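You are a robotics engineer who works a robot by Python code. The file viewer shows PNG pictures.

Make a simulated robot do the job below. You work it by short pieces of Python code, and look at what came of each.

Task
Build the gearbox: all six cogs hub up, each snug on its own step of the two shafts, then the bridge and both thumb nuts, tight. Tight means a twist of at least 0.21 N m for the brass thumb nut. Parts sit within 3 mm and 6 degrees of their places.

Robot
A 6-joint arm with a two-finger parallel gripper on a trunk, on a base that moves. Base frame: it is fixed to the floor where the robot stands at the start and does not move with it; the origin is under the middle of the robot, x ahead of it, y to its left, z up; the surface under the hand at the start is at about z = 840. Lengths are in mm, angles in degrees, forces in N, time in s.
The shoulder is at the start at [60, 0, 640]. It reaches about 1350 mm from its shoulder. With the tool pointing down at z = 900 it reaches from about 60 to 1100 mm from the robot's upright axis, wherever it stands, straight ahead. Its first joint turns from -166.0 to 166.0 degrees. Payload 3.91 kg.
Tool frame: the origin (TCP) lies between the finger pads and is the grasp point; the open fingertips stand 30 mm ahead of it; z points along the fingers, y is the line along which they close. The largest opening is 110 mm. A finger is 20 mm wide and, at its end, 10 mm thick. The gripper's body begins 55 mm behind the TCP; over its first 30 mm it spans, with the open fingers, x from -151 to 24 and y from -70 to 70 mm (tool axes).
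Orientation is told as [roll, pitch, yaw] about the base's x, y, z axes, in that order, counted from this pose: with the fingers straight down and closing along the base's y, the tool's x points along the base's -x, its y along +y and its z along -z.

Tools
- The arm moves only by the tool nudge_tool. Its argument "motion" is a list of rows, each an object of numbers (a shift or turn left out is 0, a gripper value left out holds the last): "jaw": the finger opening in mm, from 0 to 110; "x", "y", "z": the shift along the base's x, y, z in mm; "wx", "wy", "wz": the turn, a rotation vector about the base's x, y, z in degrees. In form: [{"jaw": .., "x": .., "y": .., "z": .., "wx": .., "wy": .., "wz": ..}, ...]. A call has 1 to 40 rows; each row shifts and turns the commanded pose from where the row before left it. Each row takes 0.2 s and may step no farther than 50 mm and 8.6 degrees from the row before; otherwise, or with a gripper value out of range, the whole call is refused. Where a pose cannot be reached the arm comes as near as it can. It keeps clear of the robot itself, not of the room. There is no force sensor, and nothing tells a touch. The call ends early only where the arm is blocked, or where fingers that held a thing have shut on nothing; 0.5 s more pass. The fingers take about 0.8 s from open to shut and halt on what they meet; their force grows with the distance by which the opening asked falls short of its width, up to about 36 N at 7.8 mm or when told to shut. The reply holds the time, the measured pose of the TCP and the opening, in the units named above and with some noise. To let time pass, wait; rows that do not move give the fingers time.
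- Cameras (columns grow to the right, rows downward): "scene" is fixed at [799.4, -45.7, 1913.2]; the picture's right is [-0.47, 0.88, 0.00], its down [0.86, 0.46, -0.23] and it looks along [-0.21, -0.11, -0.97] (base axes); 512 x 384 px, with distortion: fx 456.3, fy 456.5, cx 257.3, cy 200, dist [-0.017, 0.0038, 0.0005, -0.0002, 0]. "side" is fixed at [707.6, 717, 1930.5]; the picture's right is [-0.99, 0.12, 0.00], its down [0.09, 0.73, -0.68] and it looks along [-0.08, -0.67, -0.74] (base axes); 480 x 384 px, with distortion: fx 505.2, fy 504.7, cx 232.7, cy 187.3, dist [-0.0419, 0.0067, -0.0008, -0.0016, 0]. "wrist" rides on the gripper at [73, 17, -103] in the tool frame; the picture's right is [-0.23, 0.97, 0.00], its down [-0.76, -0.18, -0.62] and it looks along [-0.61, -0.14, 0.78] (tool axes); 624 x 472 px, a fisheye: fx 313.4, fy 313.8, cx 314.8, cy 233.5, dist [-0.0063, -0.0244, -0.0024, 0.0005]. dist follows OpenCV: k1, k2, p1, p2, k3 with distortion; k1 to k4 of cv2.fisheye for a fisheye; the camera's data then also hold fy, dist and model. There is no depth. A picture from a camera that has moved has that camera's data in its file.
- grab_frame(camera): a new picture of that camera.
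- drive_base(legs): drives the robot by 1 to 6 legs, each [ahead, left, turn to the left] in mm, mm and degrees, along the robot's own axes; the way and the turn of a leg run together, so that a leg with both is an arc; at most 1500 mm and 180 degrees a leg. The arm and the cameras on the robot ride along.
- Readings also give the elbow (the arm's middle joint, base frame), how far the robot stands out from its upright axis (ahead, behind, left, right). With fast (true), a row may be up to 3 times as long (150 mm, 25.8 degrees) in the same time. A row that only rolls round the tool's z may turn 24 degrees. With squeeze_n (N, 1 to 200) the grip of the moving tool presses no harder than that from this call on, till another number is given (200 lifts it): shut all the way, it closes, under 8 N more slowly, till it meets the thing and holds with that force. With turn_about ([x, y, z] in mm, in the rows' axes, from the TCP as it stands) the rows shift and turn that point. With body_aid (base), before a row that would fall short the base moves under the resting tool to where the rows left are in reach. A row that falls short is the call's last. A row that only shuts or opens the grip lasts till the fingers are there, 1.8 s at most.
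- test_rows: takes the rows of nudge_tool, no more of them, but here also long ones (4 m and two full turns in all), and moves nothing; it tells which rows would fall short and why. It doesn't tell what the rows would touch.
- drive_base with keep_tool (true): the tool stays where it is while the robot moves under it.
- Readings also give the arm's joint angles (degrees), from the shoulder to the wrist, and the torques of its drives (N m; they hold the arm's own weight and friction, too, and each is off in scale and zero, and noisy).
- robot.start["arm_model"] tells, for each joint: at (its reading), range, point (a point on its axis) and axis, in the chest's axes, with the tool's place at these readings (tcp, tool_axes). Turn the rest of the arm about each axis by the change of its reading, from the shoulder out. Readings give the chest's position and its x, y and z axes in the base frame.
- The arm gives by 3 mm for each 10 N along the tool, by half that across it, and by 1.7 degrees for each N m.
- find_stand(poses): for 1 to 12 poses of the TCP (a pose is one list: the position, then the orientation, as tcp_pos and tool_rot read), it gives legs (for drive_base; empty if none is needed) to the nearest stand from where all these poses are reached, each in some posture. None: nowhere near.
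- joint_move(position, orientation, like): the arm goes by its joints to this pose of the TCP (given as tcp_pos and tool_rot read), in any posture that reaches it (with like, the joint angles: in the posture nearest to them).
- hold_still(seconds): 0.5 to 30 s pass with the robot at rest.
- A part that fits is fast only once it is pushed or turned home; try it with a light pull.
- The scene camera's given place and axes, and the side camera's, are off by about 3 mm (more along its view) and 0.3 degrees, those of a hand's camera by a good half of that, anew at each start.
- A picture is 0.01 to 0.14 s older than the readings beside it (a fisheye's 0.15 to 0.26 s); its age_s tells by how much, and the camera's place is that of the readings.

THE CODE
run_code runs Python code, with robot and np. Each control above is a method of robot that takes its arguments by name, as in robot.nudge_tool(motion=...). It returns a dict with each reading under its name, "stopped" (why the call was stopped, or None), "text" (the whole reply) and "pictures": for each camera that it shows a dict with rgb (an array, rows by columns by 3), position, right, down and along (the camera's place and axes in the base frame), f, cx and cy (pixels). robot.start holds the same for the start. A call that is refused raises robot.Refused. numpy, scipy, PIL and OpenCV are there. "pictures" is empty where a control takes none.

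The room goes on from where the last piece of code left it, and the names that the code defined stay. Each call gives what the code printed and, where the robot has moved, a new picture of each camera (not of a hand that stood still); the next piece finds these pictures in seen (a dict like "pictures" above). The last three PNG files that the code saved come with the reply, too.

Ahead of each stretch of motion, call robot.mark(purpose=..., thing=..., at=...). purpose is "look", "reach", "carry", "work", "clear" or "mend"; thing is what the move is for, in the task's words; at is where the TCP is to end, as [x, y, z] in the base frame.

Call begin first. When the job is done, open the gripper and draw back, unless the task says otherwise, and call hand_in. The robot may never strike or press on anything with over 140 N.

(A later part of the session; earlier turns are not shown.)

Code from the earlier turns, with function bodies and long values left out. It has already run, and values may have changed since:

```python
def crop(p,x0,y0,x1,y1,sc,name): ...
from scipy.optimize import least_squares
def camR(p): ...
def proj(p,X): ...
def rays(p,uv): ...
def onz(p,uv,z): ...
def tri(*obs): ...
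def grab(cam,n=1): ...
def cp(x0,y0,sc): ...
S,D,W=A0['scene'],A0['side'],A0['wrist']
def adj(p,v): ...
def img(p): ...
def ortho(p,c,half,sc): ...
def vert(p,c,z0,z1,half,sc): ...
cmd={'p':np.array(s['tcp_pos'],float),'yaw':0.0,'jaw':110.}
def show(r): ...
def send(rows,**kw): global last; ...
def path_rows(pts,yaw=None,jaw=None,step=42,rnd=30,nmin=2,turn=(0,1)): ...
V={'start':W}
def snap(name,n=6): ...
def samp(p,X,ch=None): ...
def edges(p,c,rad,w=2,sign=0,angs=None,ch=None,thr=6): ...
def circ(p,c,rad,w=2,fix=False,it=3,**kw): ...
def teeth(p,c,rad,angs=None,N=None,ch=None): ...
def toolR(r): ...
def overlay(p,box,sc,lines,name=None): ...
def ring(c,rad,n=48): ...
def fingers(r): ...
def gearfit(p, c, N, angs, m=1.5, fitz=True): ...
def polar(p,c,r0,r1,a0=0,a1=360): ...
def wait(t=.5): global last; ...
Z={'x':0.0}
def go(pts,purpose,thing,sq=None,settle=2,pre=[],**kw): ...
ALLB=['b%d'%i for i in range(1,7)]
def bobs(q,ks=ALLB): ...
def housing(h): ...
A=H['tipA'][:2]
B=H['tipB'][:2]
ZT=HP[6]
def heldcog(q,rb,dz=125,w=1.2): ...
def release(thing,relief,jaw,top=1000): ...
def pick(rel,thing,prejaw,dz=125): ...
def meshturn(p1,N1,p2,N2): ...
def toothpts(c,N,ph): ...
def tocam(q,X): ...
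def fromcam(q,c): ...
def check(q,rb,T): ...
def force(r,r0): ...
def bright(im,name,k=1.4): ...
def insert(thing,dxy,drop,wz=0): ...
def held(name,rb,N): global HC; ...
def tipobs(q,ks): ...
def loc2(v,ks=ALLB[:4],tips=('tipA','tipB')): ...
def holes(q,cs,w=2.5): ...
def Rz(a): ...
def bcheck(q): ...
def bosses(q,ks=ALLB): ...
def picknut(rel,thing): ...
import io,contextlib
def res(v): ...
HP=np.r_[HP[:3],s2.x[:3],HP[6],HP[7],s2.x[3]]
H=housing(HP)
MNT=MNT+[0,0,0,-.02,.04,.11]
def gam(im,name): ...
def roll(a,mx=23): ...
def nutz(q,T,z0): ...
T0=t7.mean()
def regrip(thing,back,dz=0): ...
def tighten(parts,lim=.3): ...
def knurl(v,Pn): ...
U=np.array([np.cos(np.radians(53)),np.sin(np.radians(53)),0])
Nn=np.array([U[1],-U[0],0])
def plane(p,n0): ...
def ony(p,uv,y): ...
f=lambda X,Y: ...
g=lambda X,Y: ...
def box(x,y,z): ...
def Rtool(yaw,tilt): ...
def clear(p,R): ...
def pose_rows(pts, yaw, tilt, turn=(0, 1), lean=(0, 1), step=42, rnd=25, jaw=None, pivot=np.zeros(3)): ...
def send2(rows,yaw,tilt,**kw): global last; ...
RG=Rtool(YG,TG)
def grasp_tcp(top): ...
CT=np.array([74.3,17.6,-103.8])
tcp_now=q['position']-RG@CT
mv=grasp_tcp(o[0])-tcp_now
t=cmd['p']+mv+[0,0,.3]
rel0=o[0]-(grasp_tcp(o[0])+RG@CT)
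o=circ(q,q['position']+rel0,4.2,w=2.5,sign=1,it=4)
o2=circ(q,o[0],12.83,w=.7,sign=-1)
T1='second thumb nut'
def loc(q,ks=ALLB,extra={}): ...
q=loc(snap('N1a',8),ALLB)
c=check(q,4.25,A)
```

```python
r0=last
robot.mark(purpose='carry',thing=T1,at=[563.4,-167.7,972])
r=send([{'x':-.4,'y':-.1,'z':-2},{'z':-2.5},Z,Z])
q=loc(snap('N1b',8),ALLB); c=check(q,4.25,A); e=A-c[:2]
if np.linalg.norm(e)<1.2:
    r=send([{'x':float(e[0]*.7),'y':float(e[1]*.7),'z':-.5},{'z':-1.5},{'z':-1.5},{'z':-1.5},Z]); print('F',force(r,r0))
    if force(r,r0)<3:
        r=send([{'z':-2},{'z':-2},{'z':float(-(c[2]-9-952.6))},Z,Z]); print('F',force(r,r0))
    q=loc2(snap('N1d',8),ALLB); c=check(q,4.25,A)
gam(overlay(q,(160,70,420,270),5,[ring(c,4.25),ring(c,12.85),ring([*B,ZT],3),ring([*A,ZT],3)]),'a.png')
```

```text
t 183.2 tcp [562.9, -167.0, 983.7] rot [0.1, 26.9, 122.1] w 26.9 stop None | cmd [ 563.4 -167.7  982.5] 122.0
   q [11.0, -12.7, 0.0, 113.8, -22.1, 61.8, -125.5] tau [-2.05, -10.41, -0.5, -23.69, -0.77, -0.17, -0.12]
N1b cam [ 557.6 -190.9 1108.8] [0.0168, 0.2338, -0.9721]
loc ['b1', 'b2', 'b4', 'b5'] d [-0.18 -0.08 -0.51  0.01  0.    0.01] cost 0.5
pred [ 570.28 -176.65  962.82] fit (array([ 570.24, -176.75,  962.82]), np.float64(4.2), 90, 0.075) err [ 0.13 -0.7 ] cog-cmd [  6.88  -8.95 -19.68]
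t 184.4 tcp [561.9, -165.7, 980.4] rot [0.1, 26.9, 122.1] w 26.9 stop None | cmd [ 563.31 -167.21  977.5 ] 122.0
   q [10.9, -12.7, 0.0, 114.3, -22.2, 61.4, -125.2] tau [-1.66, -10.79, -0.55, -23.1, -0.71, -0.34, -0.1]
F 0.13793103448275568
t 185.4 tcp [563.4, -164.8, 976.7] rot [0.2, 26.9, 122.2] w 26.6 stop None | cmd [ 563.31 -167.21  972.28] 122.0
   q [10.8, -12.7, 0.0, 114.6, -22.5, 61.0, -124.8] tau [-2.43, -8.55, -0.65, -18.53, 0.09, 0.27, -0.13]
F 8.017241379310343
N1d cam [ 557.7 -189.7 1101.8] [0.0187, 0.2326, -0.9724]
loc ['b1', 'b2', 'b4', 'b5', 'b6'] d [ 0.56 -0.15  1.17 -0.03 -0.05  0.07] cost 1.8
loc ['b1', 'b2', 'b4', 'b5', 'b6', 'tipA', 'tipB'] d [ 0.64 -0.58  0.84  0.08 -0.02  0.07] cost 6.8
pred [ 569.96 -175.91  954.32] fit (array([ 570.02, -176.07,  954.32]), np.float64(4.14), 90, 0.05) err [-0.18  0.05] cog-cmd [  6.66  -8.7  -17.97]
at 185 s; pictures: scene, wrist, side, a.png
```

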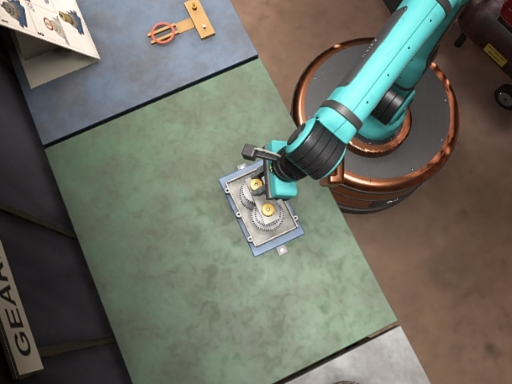

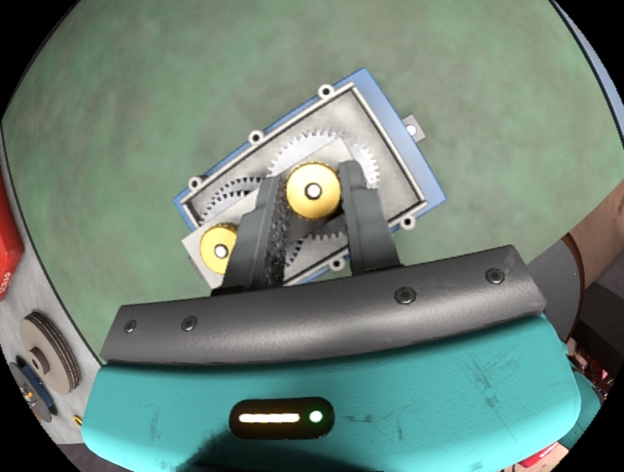

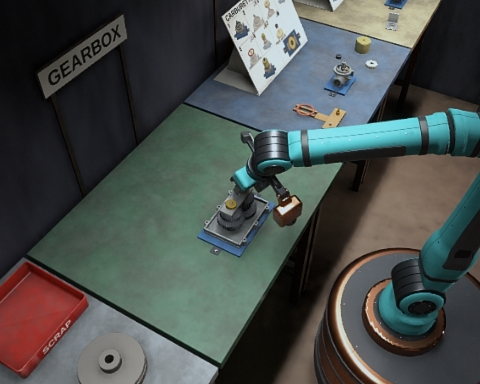

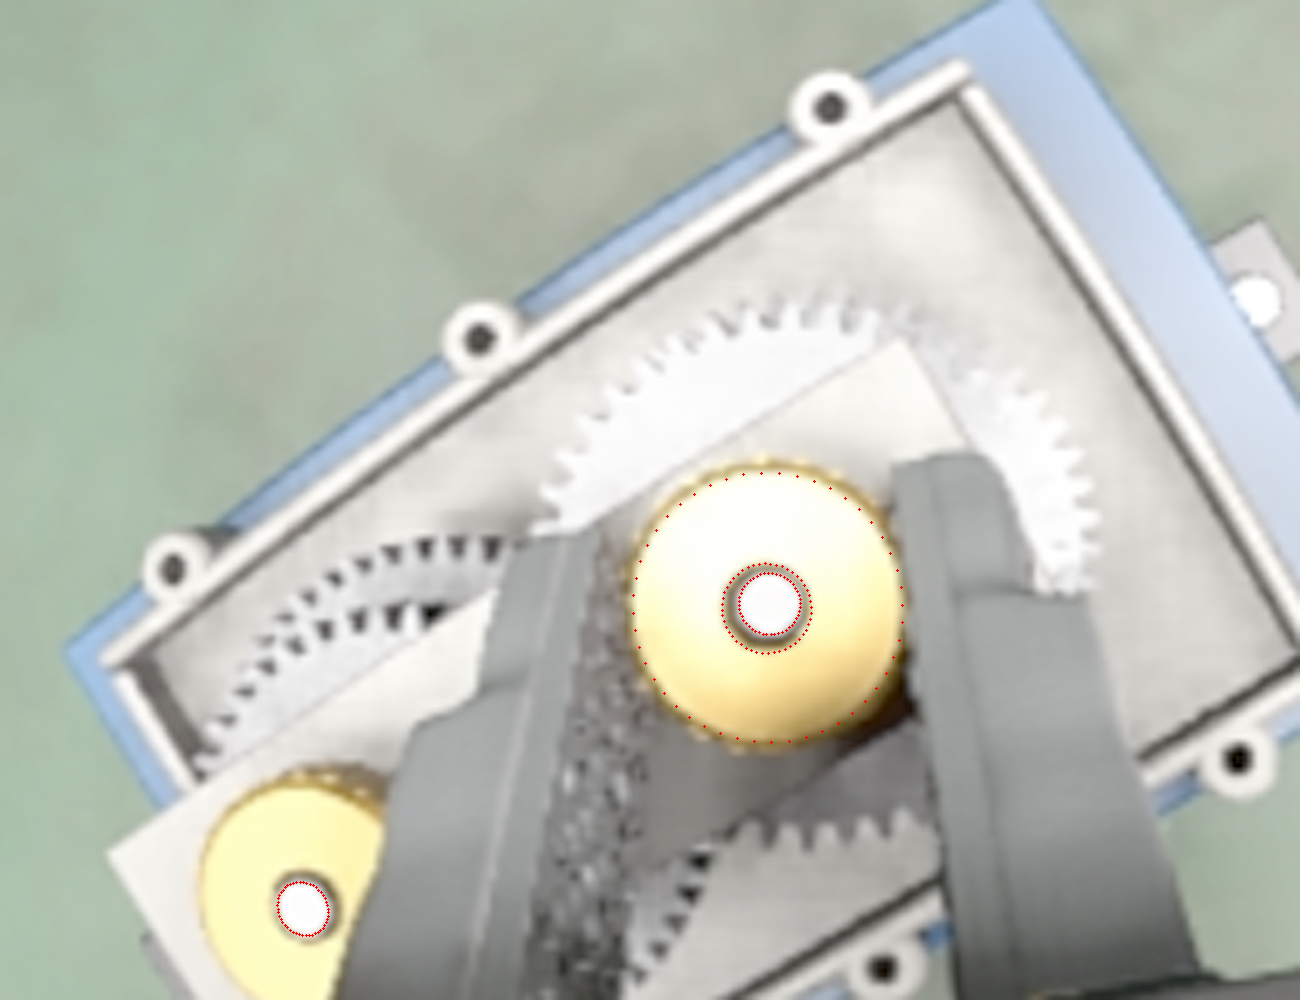

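```python
robot.mark(purpose='work',thing=T1,at=[569.4,-176.5,972.8])
send([{'z':2},{'jaw':40}])
rows,X,Rs=pose_rows([[569.4,-176.5,972.8-30]],146.,0.,pivot=np.array([0,0,30.]),step=10)
r0=send2(rows+[Z,Z,Z],146.,0.)
q=loc2(snap('N1e',8),ALLB); P=nutz(q,A,953.8); rel=(P-q['position'])@Rz(146)
gam(overlay(q,(160,100,420,270),5,[ring(P,4.25),ring(P,12.85),ring([*B,ZT],3)]),'a.png')
if np.abs(rel-[74.3,-17.6,-123.8]).max()<2:
    send([{'jaw':0}])
    r=send([{'z':-2.3}]+roll(-332)+[Z,Z,Z]); print('F',force(r,r0),'twist',r['joint torques'][6]-T0)
    q=loc2(snap('N1f',8),ALLB); P=nutz(q,A,952.5)
    gam(overlay(q,(160,70,420,270),5,[ring(P,4.25),ring([*A,ZT],3),ring([*B,ZT],3)]),'b.png')
```

```text
t 186.1 tcp [563.0, -164.0, 975.7] rot [0.3, 27.0, 122.1] w 39.6 stop None | cmd [ 563.31 -167.21  974.28] 122.0
   q [10.7, -12.7, 0.0, 114.6, -22.5, 61.0, -124.7] tau [-1.15, -10.92, -0.63, -23.25, -0.55, -0.14, -0.19]
t 188.2 tcp [569.9, -175.2, 974.6] rot [0.2, 0.0, 146.1] w 39.6 stop None | cmd [ 569.4 -176.5  972.8] 146.0
   q [19.0, -5.5, 0.0, 105.8, -0.1, 79.6, -165.1] tau [-2.0, -17.05, -0.41, -22.79, -0.3, 0.14, -0.11]
N1e cam [ 619.3 -228.8 1078.5] [-0.4254, 0.4549, -0.7824]
loc ['b4', 'b5', 'b6'] d [ 0.26 -1.47 -0.16 -0.09 -0.03  0.02] cost 1.6
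loc ['b4', 'b5', 'b6', 'tipB'] d [ 0.2  -1.13 -0.24 -0.16 -0.06  0.02] cost 2.4
nut top [ 570.26 -175.85  954.33] r 4.29 (90, 0.099) rel [  74.8   -16.82 -123.66]
nut top [ 570.2  -175.9   954.77] r 12.81 (82, 0.121) rel [  74.81  -16.75 -123.21]
t 188.8 tcp [569.6, -175.7, 974.6] rot [0.2, 0.0, 146.1] w 26.4 stop None | cmd [ 569.4 -176.5  972.8] 146.0
   q [19.0, -5.5, 0.0, 105.8, -0.2, 79.6, -165.1] tau [-2.32, -17.47, -0.56, -22.18, 0.01, 0.26, -0.12]
t 192.9 tcp [568.3, -175.3, 973.9] rot [0.0, 0.0, 174.4] w 26.3 stop None | cmd [ 569.4 -176.5  970.5] -186.0
   q [19.0, -5.6, 0.0, 106.0, 0.0, 79.4, 166.7] tau [-3.17, -14.9, -0.66, -21.6, 0.21, -0.2, -0.09]
F 2.0517241379310307 twist 0.051967213114754135
N1f cam [ 638.9 -199.3 1077.3] [-0.5895, 0.2023, -0.782]
loc ['b4', 'b5', 'b6'] d [ 0.25 -1.11  0.02 -0.07 -0.18  0.23] cost 3.6
loc ['b4', 'b5', 'b6', 'tipA', 'tipB'] d [ 0.24 -1.34 -0.02 -0.02 -0.21  0.28] cost 7.9
nut top [ 570.17 -175.87  952.35] r 4.28 (67, 0.053) rel [  75.43  -17.39 -124.14]
nut top [ 570.21 -175.76  952.67] r 12.74 (79, 0.141) rel [  75.4   -17.51 -123.81]
at 193 s; pictures: scene, wrist, side, a.png, b.png
```

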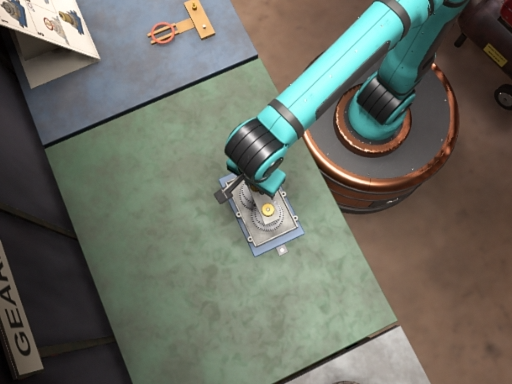

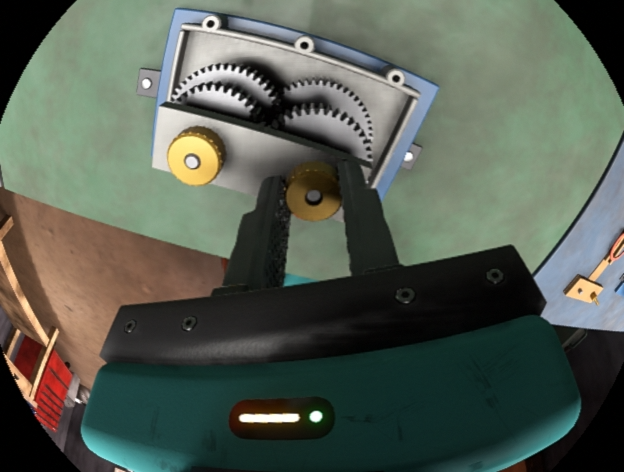

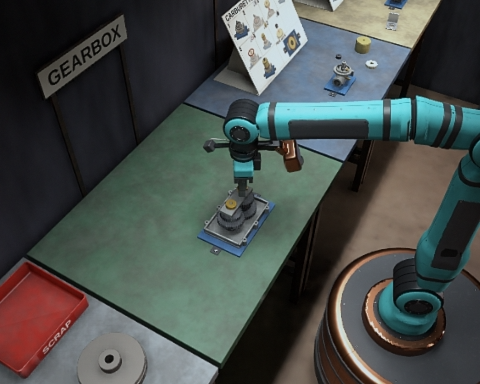

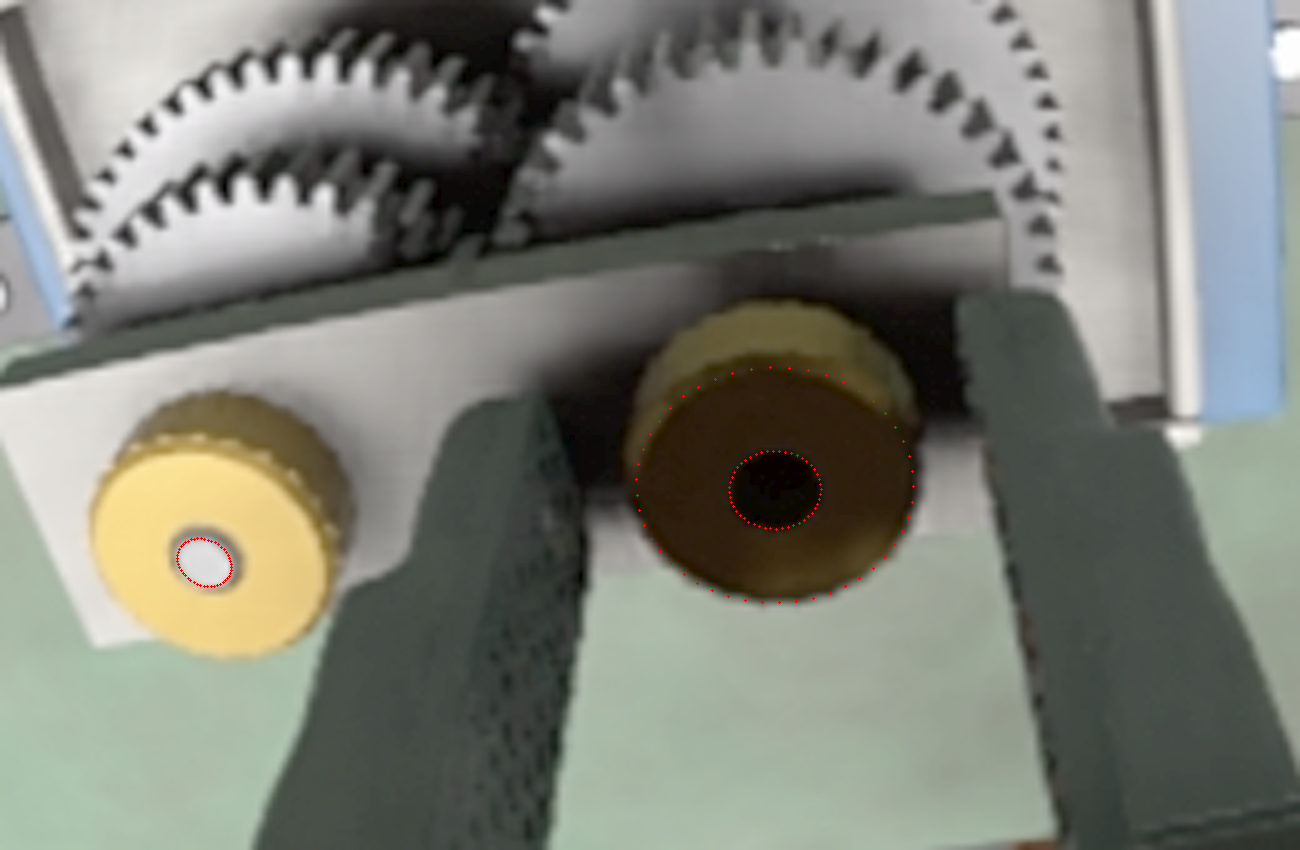

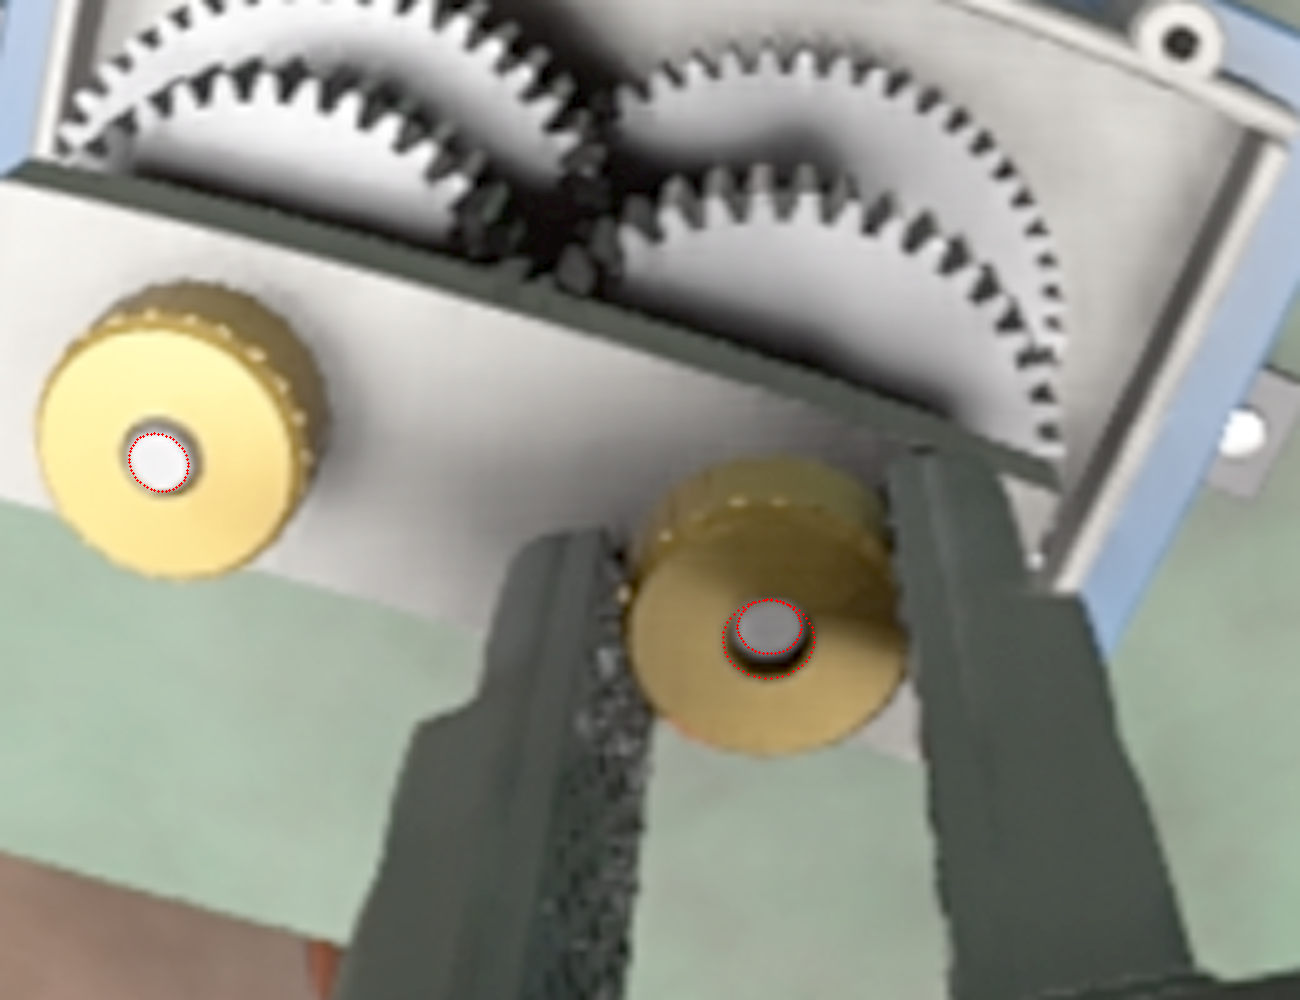

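```python
for i,dz in enumerate((-1.1,-.9)):
    regrip(T1,332)
    r=send([{'z':dz}]+roll(-332)+[Z,Z]); print('F',force(r,r0),'twist',r['joint torques'][6]-T0)
    q=loc2(snap('N1g%d'%i,8),ALLB); P=nutz(q,A,951.2-1.1*i); print(q['position'])
gam(overlay(q,(160,70,420,270),5,[ring(P,4.25),ring([*A,ZT],3),ring([*B,ZT],3)]),'b.png'); nutz(q,B,949.5); knurl(q,P)
```

```text
t 197.7 tcp [569.3, -176.0, 972.5] rot [0.1, -0.3, 146.2] w 26.3 stop None | cmd [ 569.4 -176.5  970.5] 146.0
   q [19.1, -5.4, 0.0, 106.0, 0.0, 79.6, -165.4] tau [-1.87, -16.68, -0.43, -24.42, -0.12, -0.42, -0.12]
t 201.8 tcp [568.0, -174.5, 971.0] rot [0.1, 0.0, 174.3] w 26.3 stop None | cmd [ 569.4 -176.5  969.4] -186.0
   q [19.0, -5.6, 0.0, 106.3, -0.1, 79.1, 166.8] tau [-2.83, -16.0, -0.4, -23.47, 0.36, -0.28, -0.12]
F -1.172413793103448 twist 0.021967213114754136
N1g0 cam [ 639.8 -199.8 1075.2] [-0.5896, 0.1979, -0.7831]
loc ['b4', 'b5', 'b6'] d [-0.53 -0.45  1.16  0.   -0.17  0.35] cost 5.9
loc ['b4', 'b5', 'b6', 'tipA', 'tipB'] d [-0.41 -0.71  1.12  0.06 -0.17  0.42] cost 10.0
nut top [ 570.15 -175.93  951.23] r 4.37 (83, 0.102) rel [  75.35  -16.85 -122.65]
nut top [ 570.21 -175.75  951.57] r 12.75 (77, 0.146) rel [  75.31  -17.02 -122.31]
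[ 643.33 -200.56 1073.88]
t 206.5 tcp [568.3, -174.9, 971.5] rot [-0.1, -0.3, 146.2] w 26.4 stop None | cmd [ 569.4 -176.5  969.4] 146.0
   q [19.1, -5.4, 0.0, 106.1, 0.2, 79.5, -165.3] tau [-2.63, -17.26, -0.6, -22.64, 0.31, -0.21, -0.12]
t 210.6 tcp [568.4, -175.2, 970.4] rot [0.1, 0.0, 174.3] w 26.3 stop None | cmd [ 569.4 -176.5  968.5] -186.0
   q [19.0, -5.5, 0.0, 106.4, -0.1, 79.0, 166.7] tau [-2.66, -16.02, -0.48, -23.4, 0.38, -0.24, -0.14]
F -1.0517241379310336 twist 0.0019672131147541183
N1g1 cam [ 639.1 -197.9 1074. ] [-0.5893, 0.1998, -0.7829]
loc ['b4', 'b5', 'b6'] d [ 1.05 -1.22  0.06 -0.07 -0.2   0.15] cost 3.4
loc ['b4', 'b5', 'b6', 'tipA', 'tipB'] d [ 1.4  -1.46  0.   -0.01 -0.15  0.25] cost 5.6
nut top [ 570.16 -175.92  950.27] r 4.32 (90, 0.052) rel [  75.31  -17.08 -122.82]
nut top [ 570.21 -175.76  950.48] r 12.74 (76, 0.146) rel [  75.27  -17.25 -122.61]
[ 643.27 -200.78 1073.09]
nut top [ 606.32 -128.04  949.3 ] r 4.26 (90, 0.047) rel [  44.35  -68.48 -123.79]
nut top [ 606.3  -128.05  948.85] r 12.82 (88, 0.052) rel [  44.37  -68.46 -124.24]
knurl (24, 5.91, 0.2) (24, 7.18, 0.8)
at 211 s; pictures: scene, wrist, side, b.png
```

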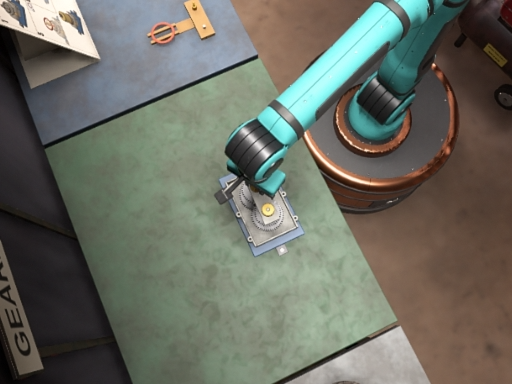

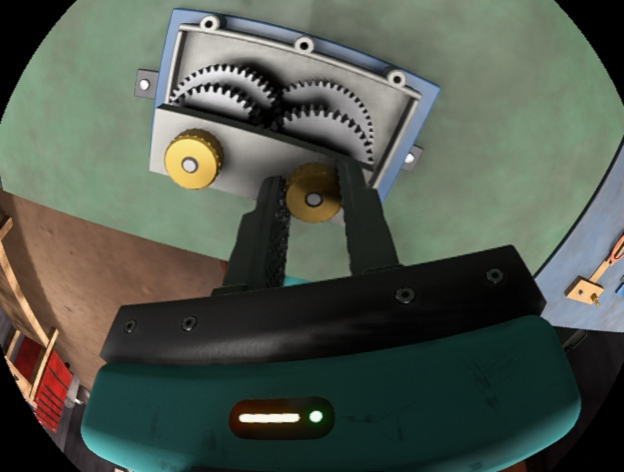

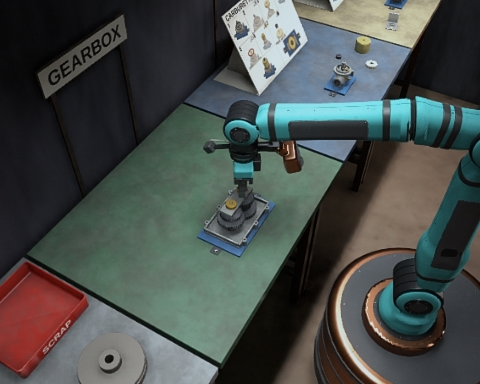

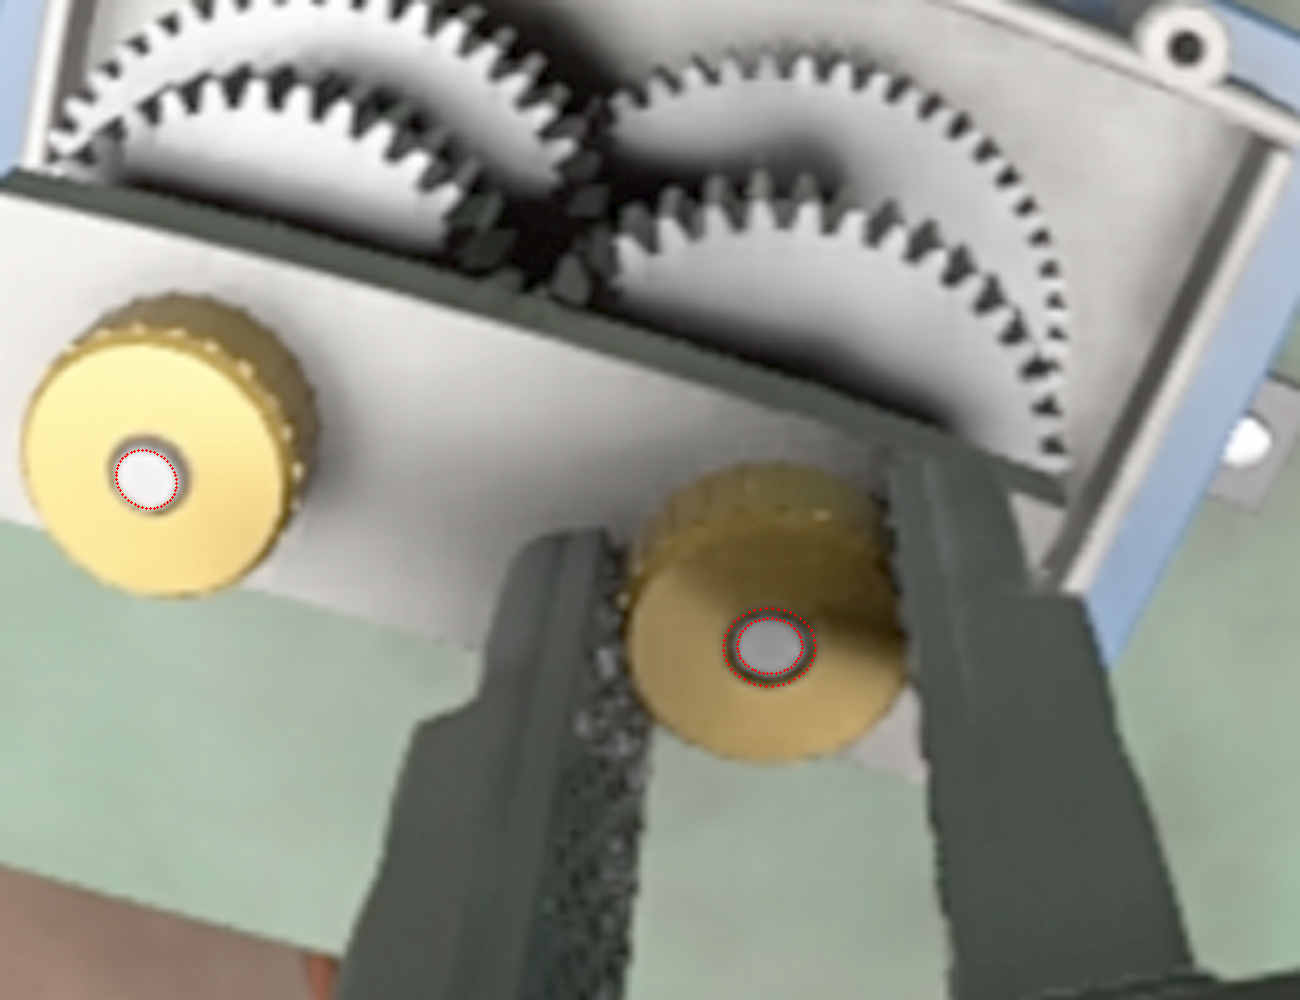

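```python
regrip(T1,332,.5)
hits=0; tws=[]
for a in [-200]+[-19]*7:
    r=send(roll(a)); tw=r['joint torques'][6]-T0; tws.append(round(tw,2)); hits+=tw>.26
    if (hits>=2 and max(tws)>.31) or r['stopped']: break
r=wait(); print(tws,r['joint torques'][6]-T0)
q=loc2(snap('N1k',10),ALLB); P=nutz(q,A,949.5); knurl(q,P)
gam(overlay(q,(160,70,420,270),5,[ring(P,4.25),ring([*A,ZT],3),ring([*B,ZT],3)]),'b.png')
```

```text
t 215.6 tcp [568.4, -175.6, 971.8] rot [-0.1, -0.1, 146.1] w 26.4 stop None | cmd [ 569.4 -176.5  969. ] 146.0
   q [19.2, -5.5, 0.0, 106.2, 0.3, 79.2, -165.4] tau [-2.23, -17.21, -0.68, -22.23, 0.35, 0.33, -0.19]
t 218.2 tcp [566.7, -175.4, 970.3] rot [-0.1, 0.2, -53.9] w 26.3 stop None | cmd [ 569.4 -176.5  969. ] -54.0
   q [19.1, -5.5, 0.0, 106.3, 0.1, 79.2, 34.8] tau [-2.32, -16.48, -0.33, -24.03, -0.38, -1.06, -0.15]
t 219.3 tcp [566.9, -175.3, 970.2] rot [-0.1, 0.1, -72.7] w 26.3 stop None | cmd [ 569.4 -176.5  969. ] -73.0
   q [19.1, -5.5, 0.0, 106.3, 0.1, 79.2, 53.6] tau [-0.99, -15.48, -0.53, -24.33, -0.43, -1.1, -0.21]
t 220.3 tcp [567.0, -175.4, 970.1] rot [0.0, 0.3, -91.8] w 26.3 stop None | cmd [ 569.4 -176.5  969. ] -92.0
   q [19.1, -5.5, 0.0, 106.3, 0.2, 79.2, 72.6] tau [-1.48, -16.07, -0.32, -23.81, -0.19, -1.0, -0.14]
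t 221.2 tcp [567.2, -175.4, 970.1] rot [-0.1, 0.2, -110.8] w 26.3 stop None | cmd [ 569.4 -176.5  969. ] -111.0
   q [19.1, -5.5, 0.0, 106.3, 0.3, 79.1, 91.6] tau [-1.45, -15.85, -0.63, -24.03, -0.16, -0.98, -0.15]
t 222.1 tcp [568.9, -175.0, 970.2] rot [0.1, 0.4, -129.8] w 26.3 stop None | cmd [ 569.4 -176.5  969. ] -130.0
   q [19.1, -5.5, 0.0, 106.4, 0.3, 79.0, 110.6] tau [-1.7, -16.01, -0.48, -23.59, -0.33, -0.95, -0.14]
t 223.0 tcp [569.0, -175.0, 970.1] rot [0.0, 0.0, -148.6] w 26.3 stop None | cmd [ 569.4 -176.5  969. ] -149.0
   q [19.0, -5.5, 0.0, 106.3, 0.0, 79.1, 129.7] tau [-2.67, -17.8, -0.59, -24.54, 0.08, -0.25, -0.11]
t 223.9 tcp [569.1, -175.2, 970.1] rot [0.0, 0.0, -167.9] w 26.3 stop None | cmd [ 569.4 -176.5  969. ] -168.0
   q [19.0, -5.5, 0.0, 106.3, -0.1, 79.1, 148.9] tau [-3.08, -17.49, -0.37, -24.42, 0.14, -0.06, -0.16]
t 224.8 tcp [569.2, -175.3, 970.0] rot [0.1, -0.2, 173.1] w 26.3 stop None | cmd [ 569.4 -176.5  969. ] -187.0
   q [19.0, -5.5, 0.0, 106.3, -0.1, 79.2, 167.9] tau [-2.83, -17.66, -0.39, -24.42, 0.2, -0.09, -0.14]
t 225.3 tcp [569.2, -175.3, 970.0] rot [0.1, -0.2, 173.0] w 26.3 stop None | cmd [ 569.4 -176.5  969. ] -187.0
   q [19.0, -5.5, 0.0, 106.3, -0.1, 79.2, 168.0] tau [-2.94, -17.71, -0.65, -24.35, 0.22, -0.07, -0.09]
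[np.float64(-0.01), np.float64(-0.07), np.float64(0.0), np.float64(-0.01), np.float64(0.0), np.float64(0.03), np.float64(-0.02), np.float64(0.0)] 0.051967213114754135
N1k cam [ 639.6 -200.  1072.3] [-0.5887, 0.213, -0.7798]
loc ['b4', 'b5', 'b6'] d [ 1.07 -0.2  -0.64 -0.05 -0.02 -0.03] cost 1.2
loc ['b4', 'b5', 'b6', 'tipA', 'tipB'] d [ 1.54 -0.11 -0.8  -0.04  0.06  0.06] cost 2.7
nut top [ 570.17 -175.88  949.67] r 4.27 (90, 0.052) rel [  75.72  -17.89 -123.19]
nut top [ 570.1  -176.09  950.2 ] r 12.95 (85, 0.123) rel [  75.77  -17.67 -122.67]
knurl (24, 0.57, 0.2) (24, 6.56, 0.7)
at 225 s; pictures: scene, wrist, side, b.png
```

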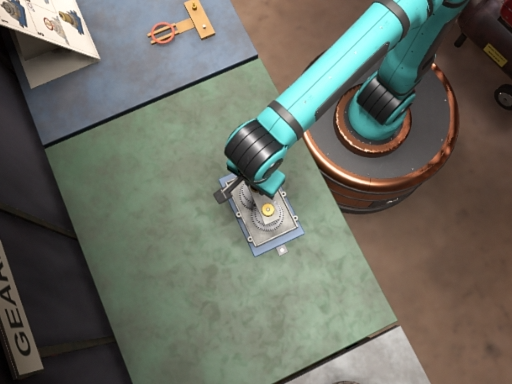

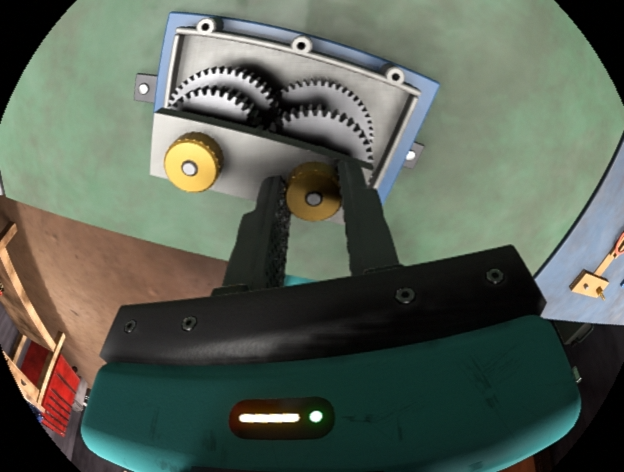

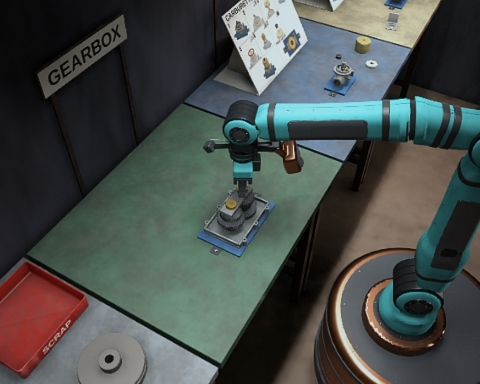

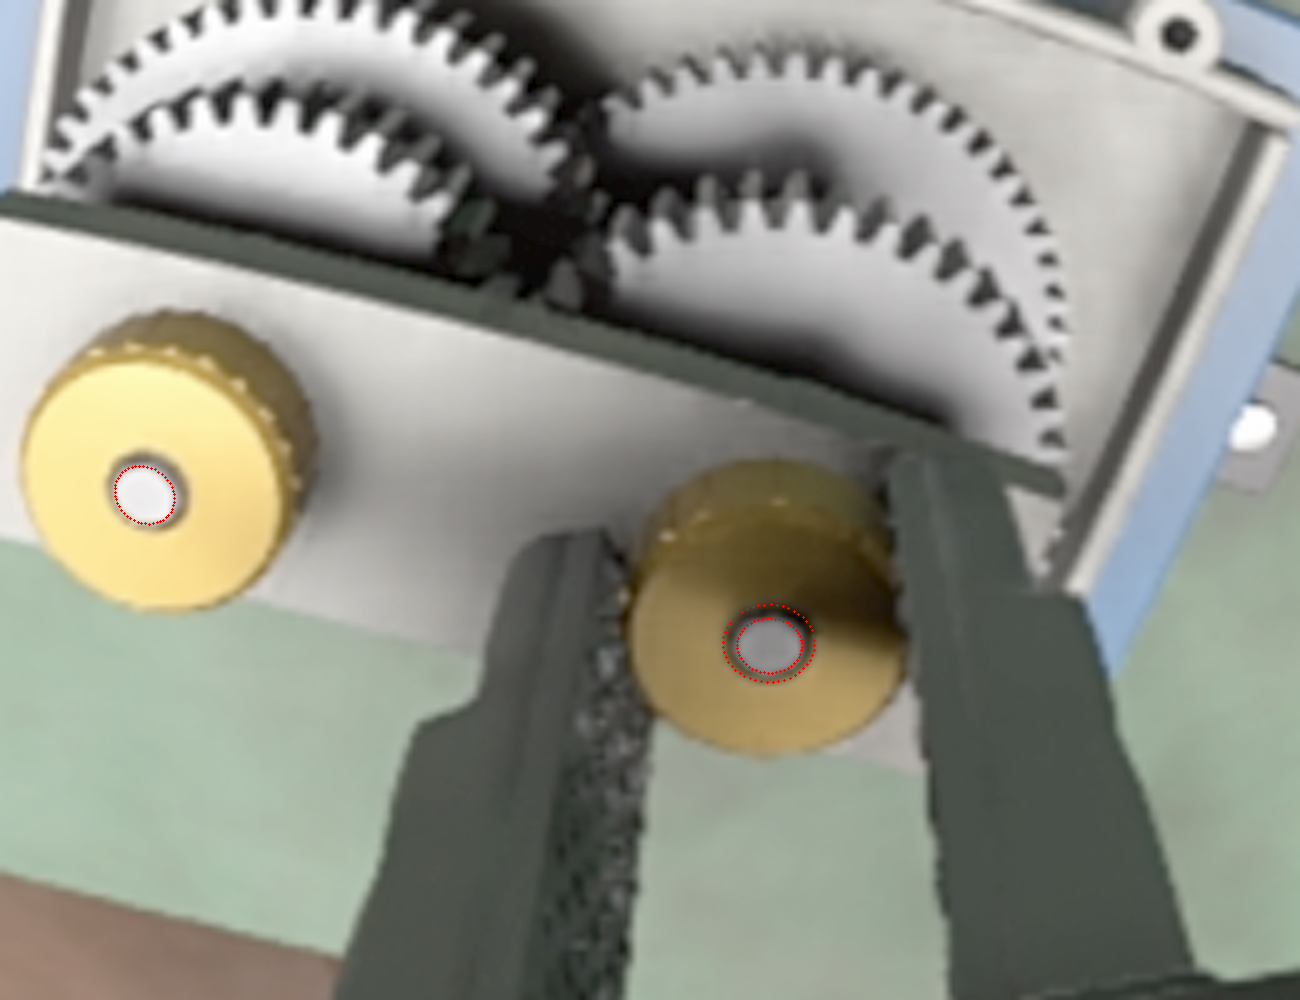

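```python
regrip(T1,333)
tws=[]; touched=False
while cmd['yaw']>-180:
    a=max(-10 if touched else -40,-187-cmd['yaw'])
    r=send(roll(a)); tw=float(r['joint torques'][6]-T0); tws.append(round(tw,2)); touched|=tw>.15
    if (sum(t>.26 for t in tws)>=3 and max(tws)>.32) or tw>.45 or r['stopped']: break
r=wait(); print(tws,r['joint torques'][6]-T0)
q=loc2(snap('N1l',10),ALLB); P=nutz(q,A,949.4); knurl(q,P)
gam(overlay(q,(160,70,470,290),4,[ring(P,4.25),ring([*A,ZT],3),ring([*B,ZT],3)]),'b.png')
```

```text
t 230.0 tcp [568.7, -175.9, 971.1] rot [-0.3, -0.2, 146.1] w 26.4 stop None | cmd [ 569.4 -176.5  969. ] 146.0
   q [19.2, -5.5, 0.0, 106.3, 0.3, 79.1, -165.4] tau [-2.11, -17.63, -0.46, -21.87, 0.19, 0.27, -0.17]
t 231.0 tcp [568.4, -176.0, 971.0] rot [-0.1, -0.2, 106.1] w 26.4 stop None | cmd [ 569.4 -176.5  969. ] 106.0
   q [19.2, -5.5, 0.0, 106.3, 0.1, 79.1, -125.3] tau [-2.67, -17.72, -0.5, -24.42, 0.32, -0.23, -0.14]
t 232.0 tcp [567.5, -174.9, 970.6] rot [0.3, -0.1, 66.2] w 26.3 stop None | cmd [ 569.4 -176.5  969. ] 66.0
   q [19.2, -5.5, 0.0, 106.3, 0.2, 79.3, -85.4] tau [-2.73, -18.31, -0.66, -24.49, 0.42, -0.33, -0.15]
t 233.0 tcp [567.5, -174.5, 970.5] rot [0.3, 0.3, 26.3] w 26.3 stop None | cmd [ 569.4 -176.5  969. ] 26.0
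   q [19.1, -5.4, 0.0, 106.3, 0.0, 79.4, -45.4] tau [-3.89, -18.11, -0.49, -24.95, 0.7, -1.06, -0.12]
t 234.0 tcp [569.7, -175.4, 971.0] rot [0.3, -0.2, -13.4] w 27.1 stop None | cmd [ 569.4 -176.5  969. ] -14.0
   q [19.2, -5.5, 0.0, 106.3, 0.2, 79.0, -5.8] tau [-3.06, -18.96, -0.71, -23.45, 0.23, 0.09, 0.01]
t 235.4 tcp [569.7, -175.6, 971.2] rot [0.2, 0.1, -23.5] w 26.1 stop None | cmd [ 569.4 -176.5  969. ] -24.0
   q [19.2, -5.5, 0.0, 106.3, 0.1, 79.1, 4.5] tau [-3.24, -19.75, -0.46, -23.68, 0.1, -0.09, 0.06]
t 236.3 tcp [569.4, -175.5, 971.3] rot [0.0, 0.1, -32.8] w 26.6 stop None | cmd [ 569.4 -176.5  969. ] -34.0
   q [19.1, -5.5, 0.0, 106.3, 0.0, 79.2, 13.9] tau [-2.76, -19.79, -0.43, -23.82, 0.24, 0.16, 0.18]
t 237.2 tcp [567.6, -175.8, 971.7] rot [-0.1, 0.3, -43.5] w 26.9 stop None | cmd [ 569.4 -176.5  969. ] -44.0
   q [19.0, -5.5, 0.0, 106.2, -0.1, 79.4, 24.4] tau [-3.7, -18.32, -0.63, -24.41, 0.61, -0.15, 0.04]
t 238.2 tcp [567.5, -176.0, 971.9] rot [0.0, -0.2, -53.5] w 26.4 stop None | cmd [ 569.4 -176.5  969. ] -54.0
   q [19.0, -5.6, 0.0, 106.3, -0.1, 79.0, 34.5] tau [-3.11, -17.87, -0.34, -24.9, 0.27, -0.36, -0.05]
t 239.1 tcp [567.7, -176.3, 972.1] rot [-0.1, 0.0, -63.1] w 26.6 stop None | cmd [ 569.4 -176.5  969. ] -64.0
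   q [19.0, -5.5, 0.0, 106.2, -0.2, 79.3, 44.1] tau [-2.87, -17.98, -0.45, -24.63, 0.31, -0.39, 0.22]
t 240.0 tcp [567.5, -176.2, 972.1] rot [0.0, 0.1, -73.5] w 27.1 stop None | cmd [ 569.4 -176.5  969. ] -74.0
   q [19.1, -5.5, 0.0, 106.2, 0.0, 79.3, 54.3] tau [-2.26, -17.26, -0.58, -22.98, 0.17, -0.48, -0.05]
t 240.9 tcp [567.4, -175.9, 972.1] rot [-0.2, 0.1, -83.4] w 26.3 stop None | cmd [ 569.4 -176.5  969. ] -84.0
   q [19.1, -5.5, 0.0, 106.2, 0.1, 79.4, 64.2] tau [-2.64, -16.6, -0.52, -23.55, 0.02, -0.34, -0.07]
t 241.9 tcp [568.9, -174.4, 971.7] rot [-0.3, -0.2, -93.4] w 27.0 stop None | cmd [ 569.4 -176.5  969. ] -94.0
   q [18.9, -5.5, 0.0, 106.2, -0.2, 79.4, 74.4] tau [-2.57, -17.11, -0.54, -23.05, -0.11, -0.48, 0.25]
t 242.4 tcp [569.0, -174.4, 971.6] rot [-0.3, -0.2, -93.4] w 27.0 stop None | cmd [ 569.4 -176.5  969. ] -94.0
   q [18.9, -5.5, 0.0, 106.2, -0.2, 79.4, 74.6] tau [-2.05, -16.2, -0.4, -23.46, -0.11, 0.16, 0.23]
[0.0, -0.01, 0.02, 0.15, 0.2, 0.32, 0.18, 0.09, 0.36, 0.09, 0.07, 0.39] 0.3719672131147541
N1l cam [ 590.7 -102.3 1073.6] [-0.182, -0.6, -0.7791]
loc ['b1', 'b2', 'b5', 'b6'] d [ 0.29 -0.07 -0.01  0.04 -0.05  0.01] cost 0.7
loc ['b1', 'b2', 'b5', 'b6', 'tipA', 'tipB'] d [ 0.14  0.34 -0.04 -0.04 -0.08  0.01] cost 3.3
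nut top [ 570.17 -175.96  949.32] r 4.28 (90, 0.053) rel [  76.07  -17.76 -124.53]
nut top [ 570.2  -175.97  948.66] r 12.71 (78, 0.092) rel [  76.08  -17.72 -125.19]
knurl (24, 4.39, 1.4) (24, 2.09, 0.3)
at 242 s; pictures: scene, wrist, side, b.png
```

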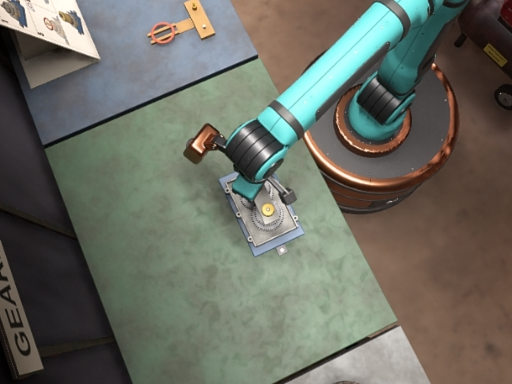

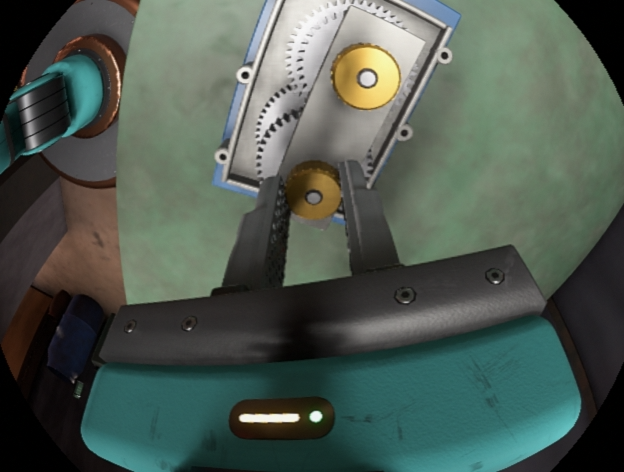

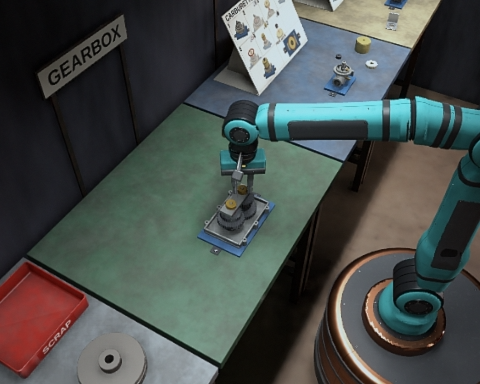

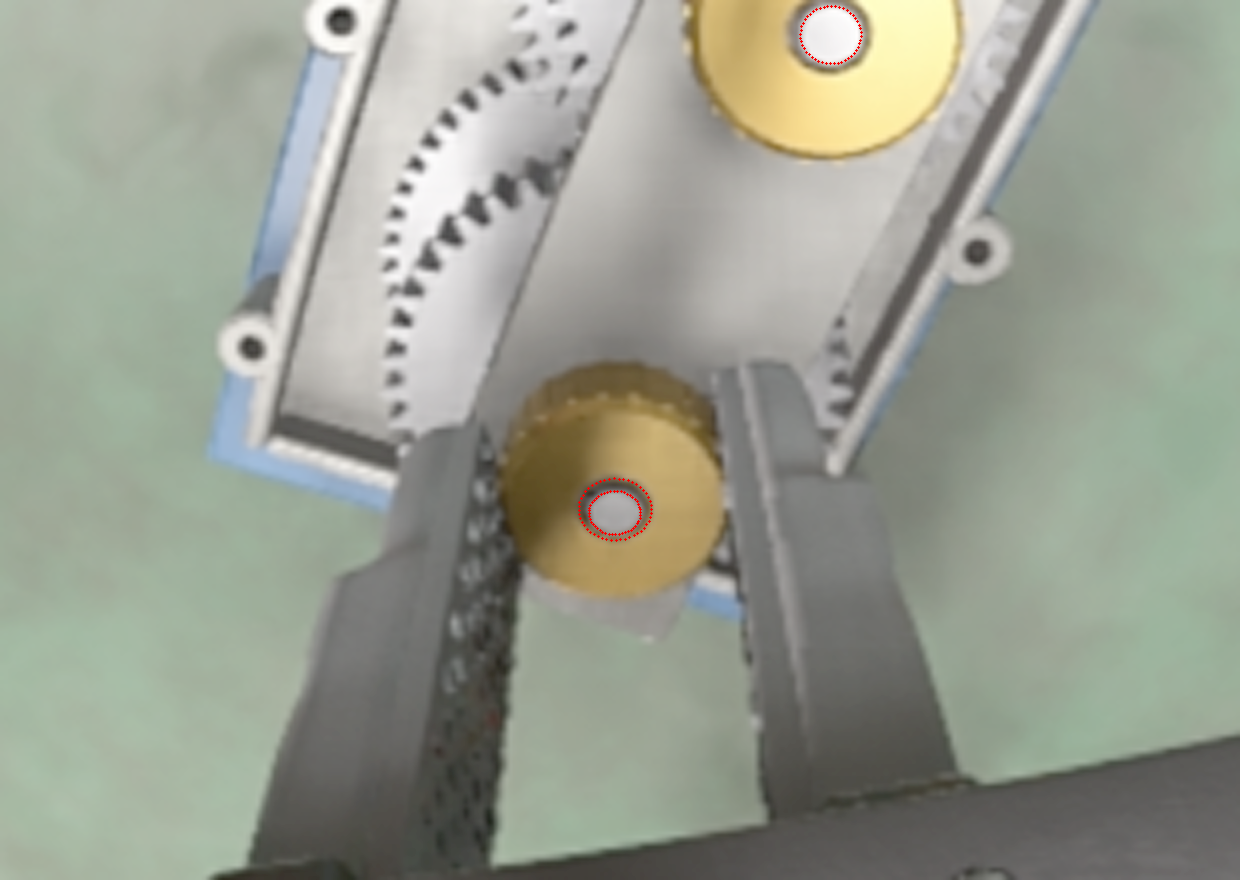

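```python
robot.mark(purpose='clear',thing=T1,at=[520,-250,1110]); send([{'jaw':46}])
r=go([[569.4,-176.5,1030],[520,-250,1110]],'clear',T1,rnd=25,settle=3)
q=loc2(snap('end',10),ALLB)
for n in ('N1f','N1k','N1l'):
    with contextlib.redirect_stdout(io.StringIO()): v=loc2(V[n],ALLB)
    print(n,'first nut knurl',teeth(v,[*B,948.7],13.7,N=24))
u=np.array([np.cos(HP[2]),np.sin(HP[2]),0]); n=np.array([-u[1],u[0],0]); m=np.array([*HP[:2],936.8])
cs=[m+a*55.7*u+b*17.9*n for a,b in ((1,1),(1,-1),(-1,-1),(-1,1))]
L=[np.linspace(cs[i-1],cs[i],14) for i in range(4)]+[ring([*A,949.3],12.85,24),ring([*B,949.3],12.85,24)]
c0=proj(q,m-[0,0,30])[0].astype(int); x0,y0=max(c0[0]-110,0),max(c0[1]-90,0)
gam(overlay(q,(x0,y0,x0+220,y0+180),6,L),'a.png')
Dn=grab('side',4); Sn=grab('scene',4)
gam(np.hstack([overlay(Dn,(185,165,285,265),7,[]),overlay(Sn,(210,155,310,255),7,[])]),'b.png')
gam(np.clip(np.hstack([np.abs(Sn['f32']-S['f32']),np.abs(Dn['f32']-D['f32'])])*2,0,255),'c.png')
```

```text
t 242.9 tcp [569.3, -175.7, 971.2] rot [0.1, 0.0, -93.9] w 45.8 stop None | cmd [ 569.4 -176.5  969. ] -94.0
   q [19.1, -5.5, 0.0, 106.2, 0.2, 79.1, 74.8] tau [-1.17, -18.05, -0.42, -22.49, -0.3, -0.09, -0.09]
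t 245.2 tcp [518.8, -248.4, 1112.2] rot [0.1, 0.1, -94.0] w 45.8 stop None | cmd [ 520. -250. 1110.] -94.0
   q [28.5, -6.8, 0.0, 92.6, 0.2, 94.0, 65.5] tau [-1.93, -16.19, -0.55, -22.52, -0.45, -0.13, -0.11]
end cam [ 541.  -176.3 1215.3] [-0.1842, -0.5922, -0.7845]
loc ['b1', 'b4', 'b5'] d [ 0.97  0.07 -0.49 -0.01 -0.12 -0.04] cost 1.5
loc ['b1', 'b4', 'b5', 'tipA'] d [ 0.64  0.04 -0.48 -0.   -0.16 -0.06] cost 1.7
N1f first nut knurl (24, 7.03, 2.0)
N1k first nut knurl (24, -7.49, 1.6)
N1l first nut knurl (24, 6.93, 3.1)
at 245 s; pictures: scene, wrist, side, a.png, b.png, c.png
```

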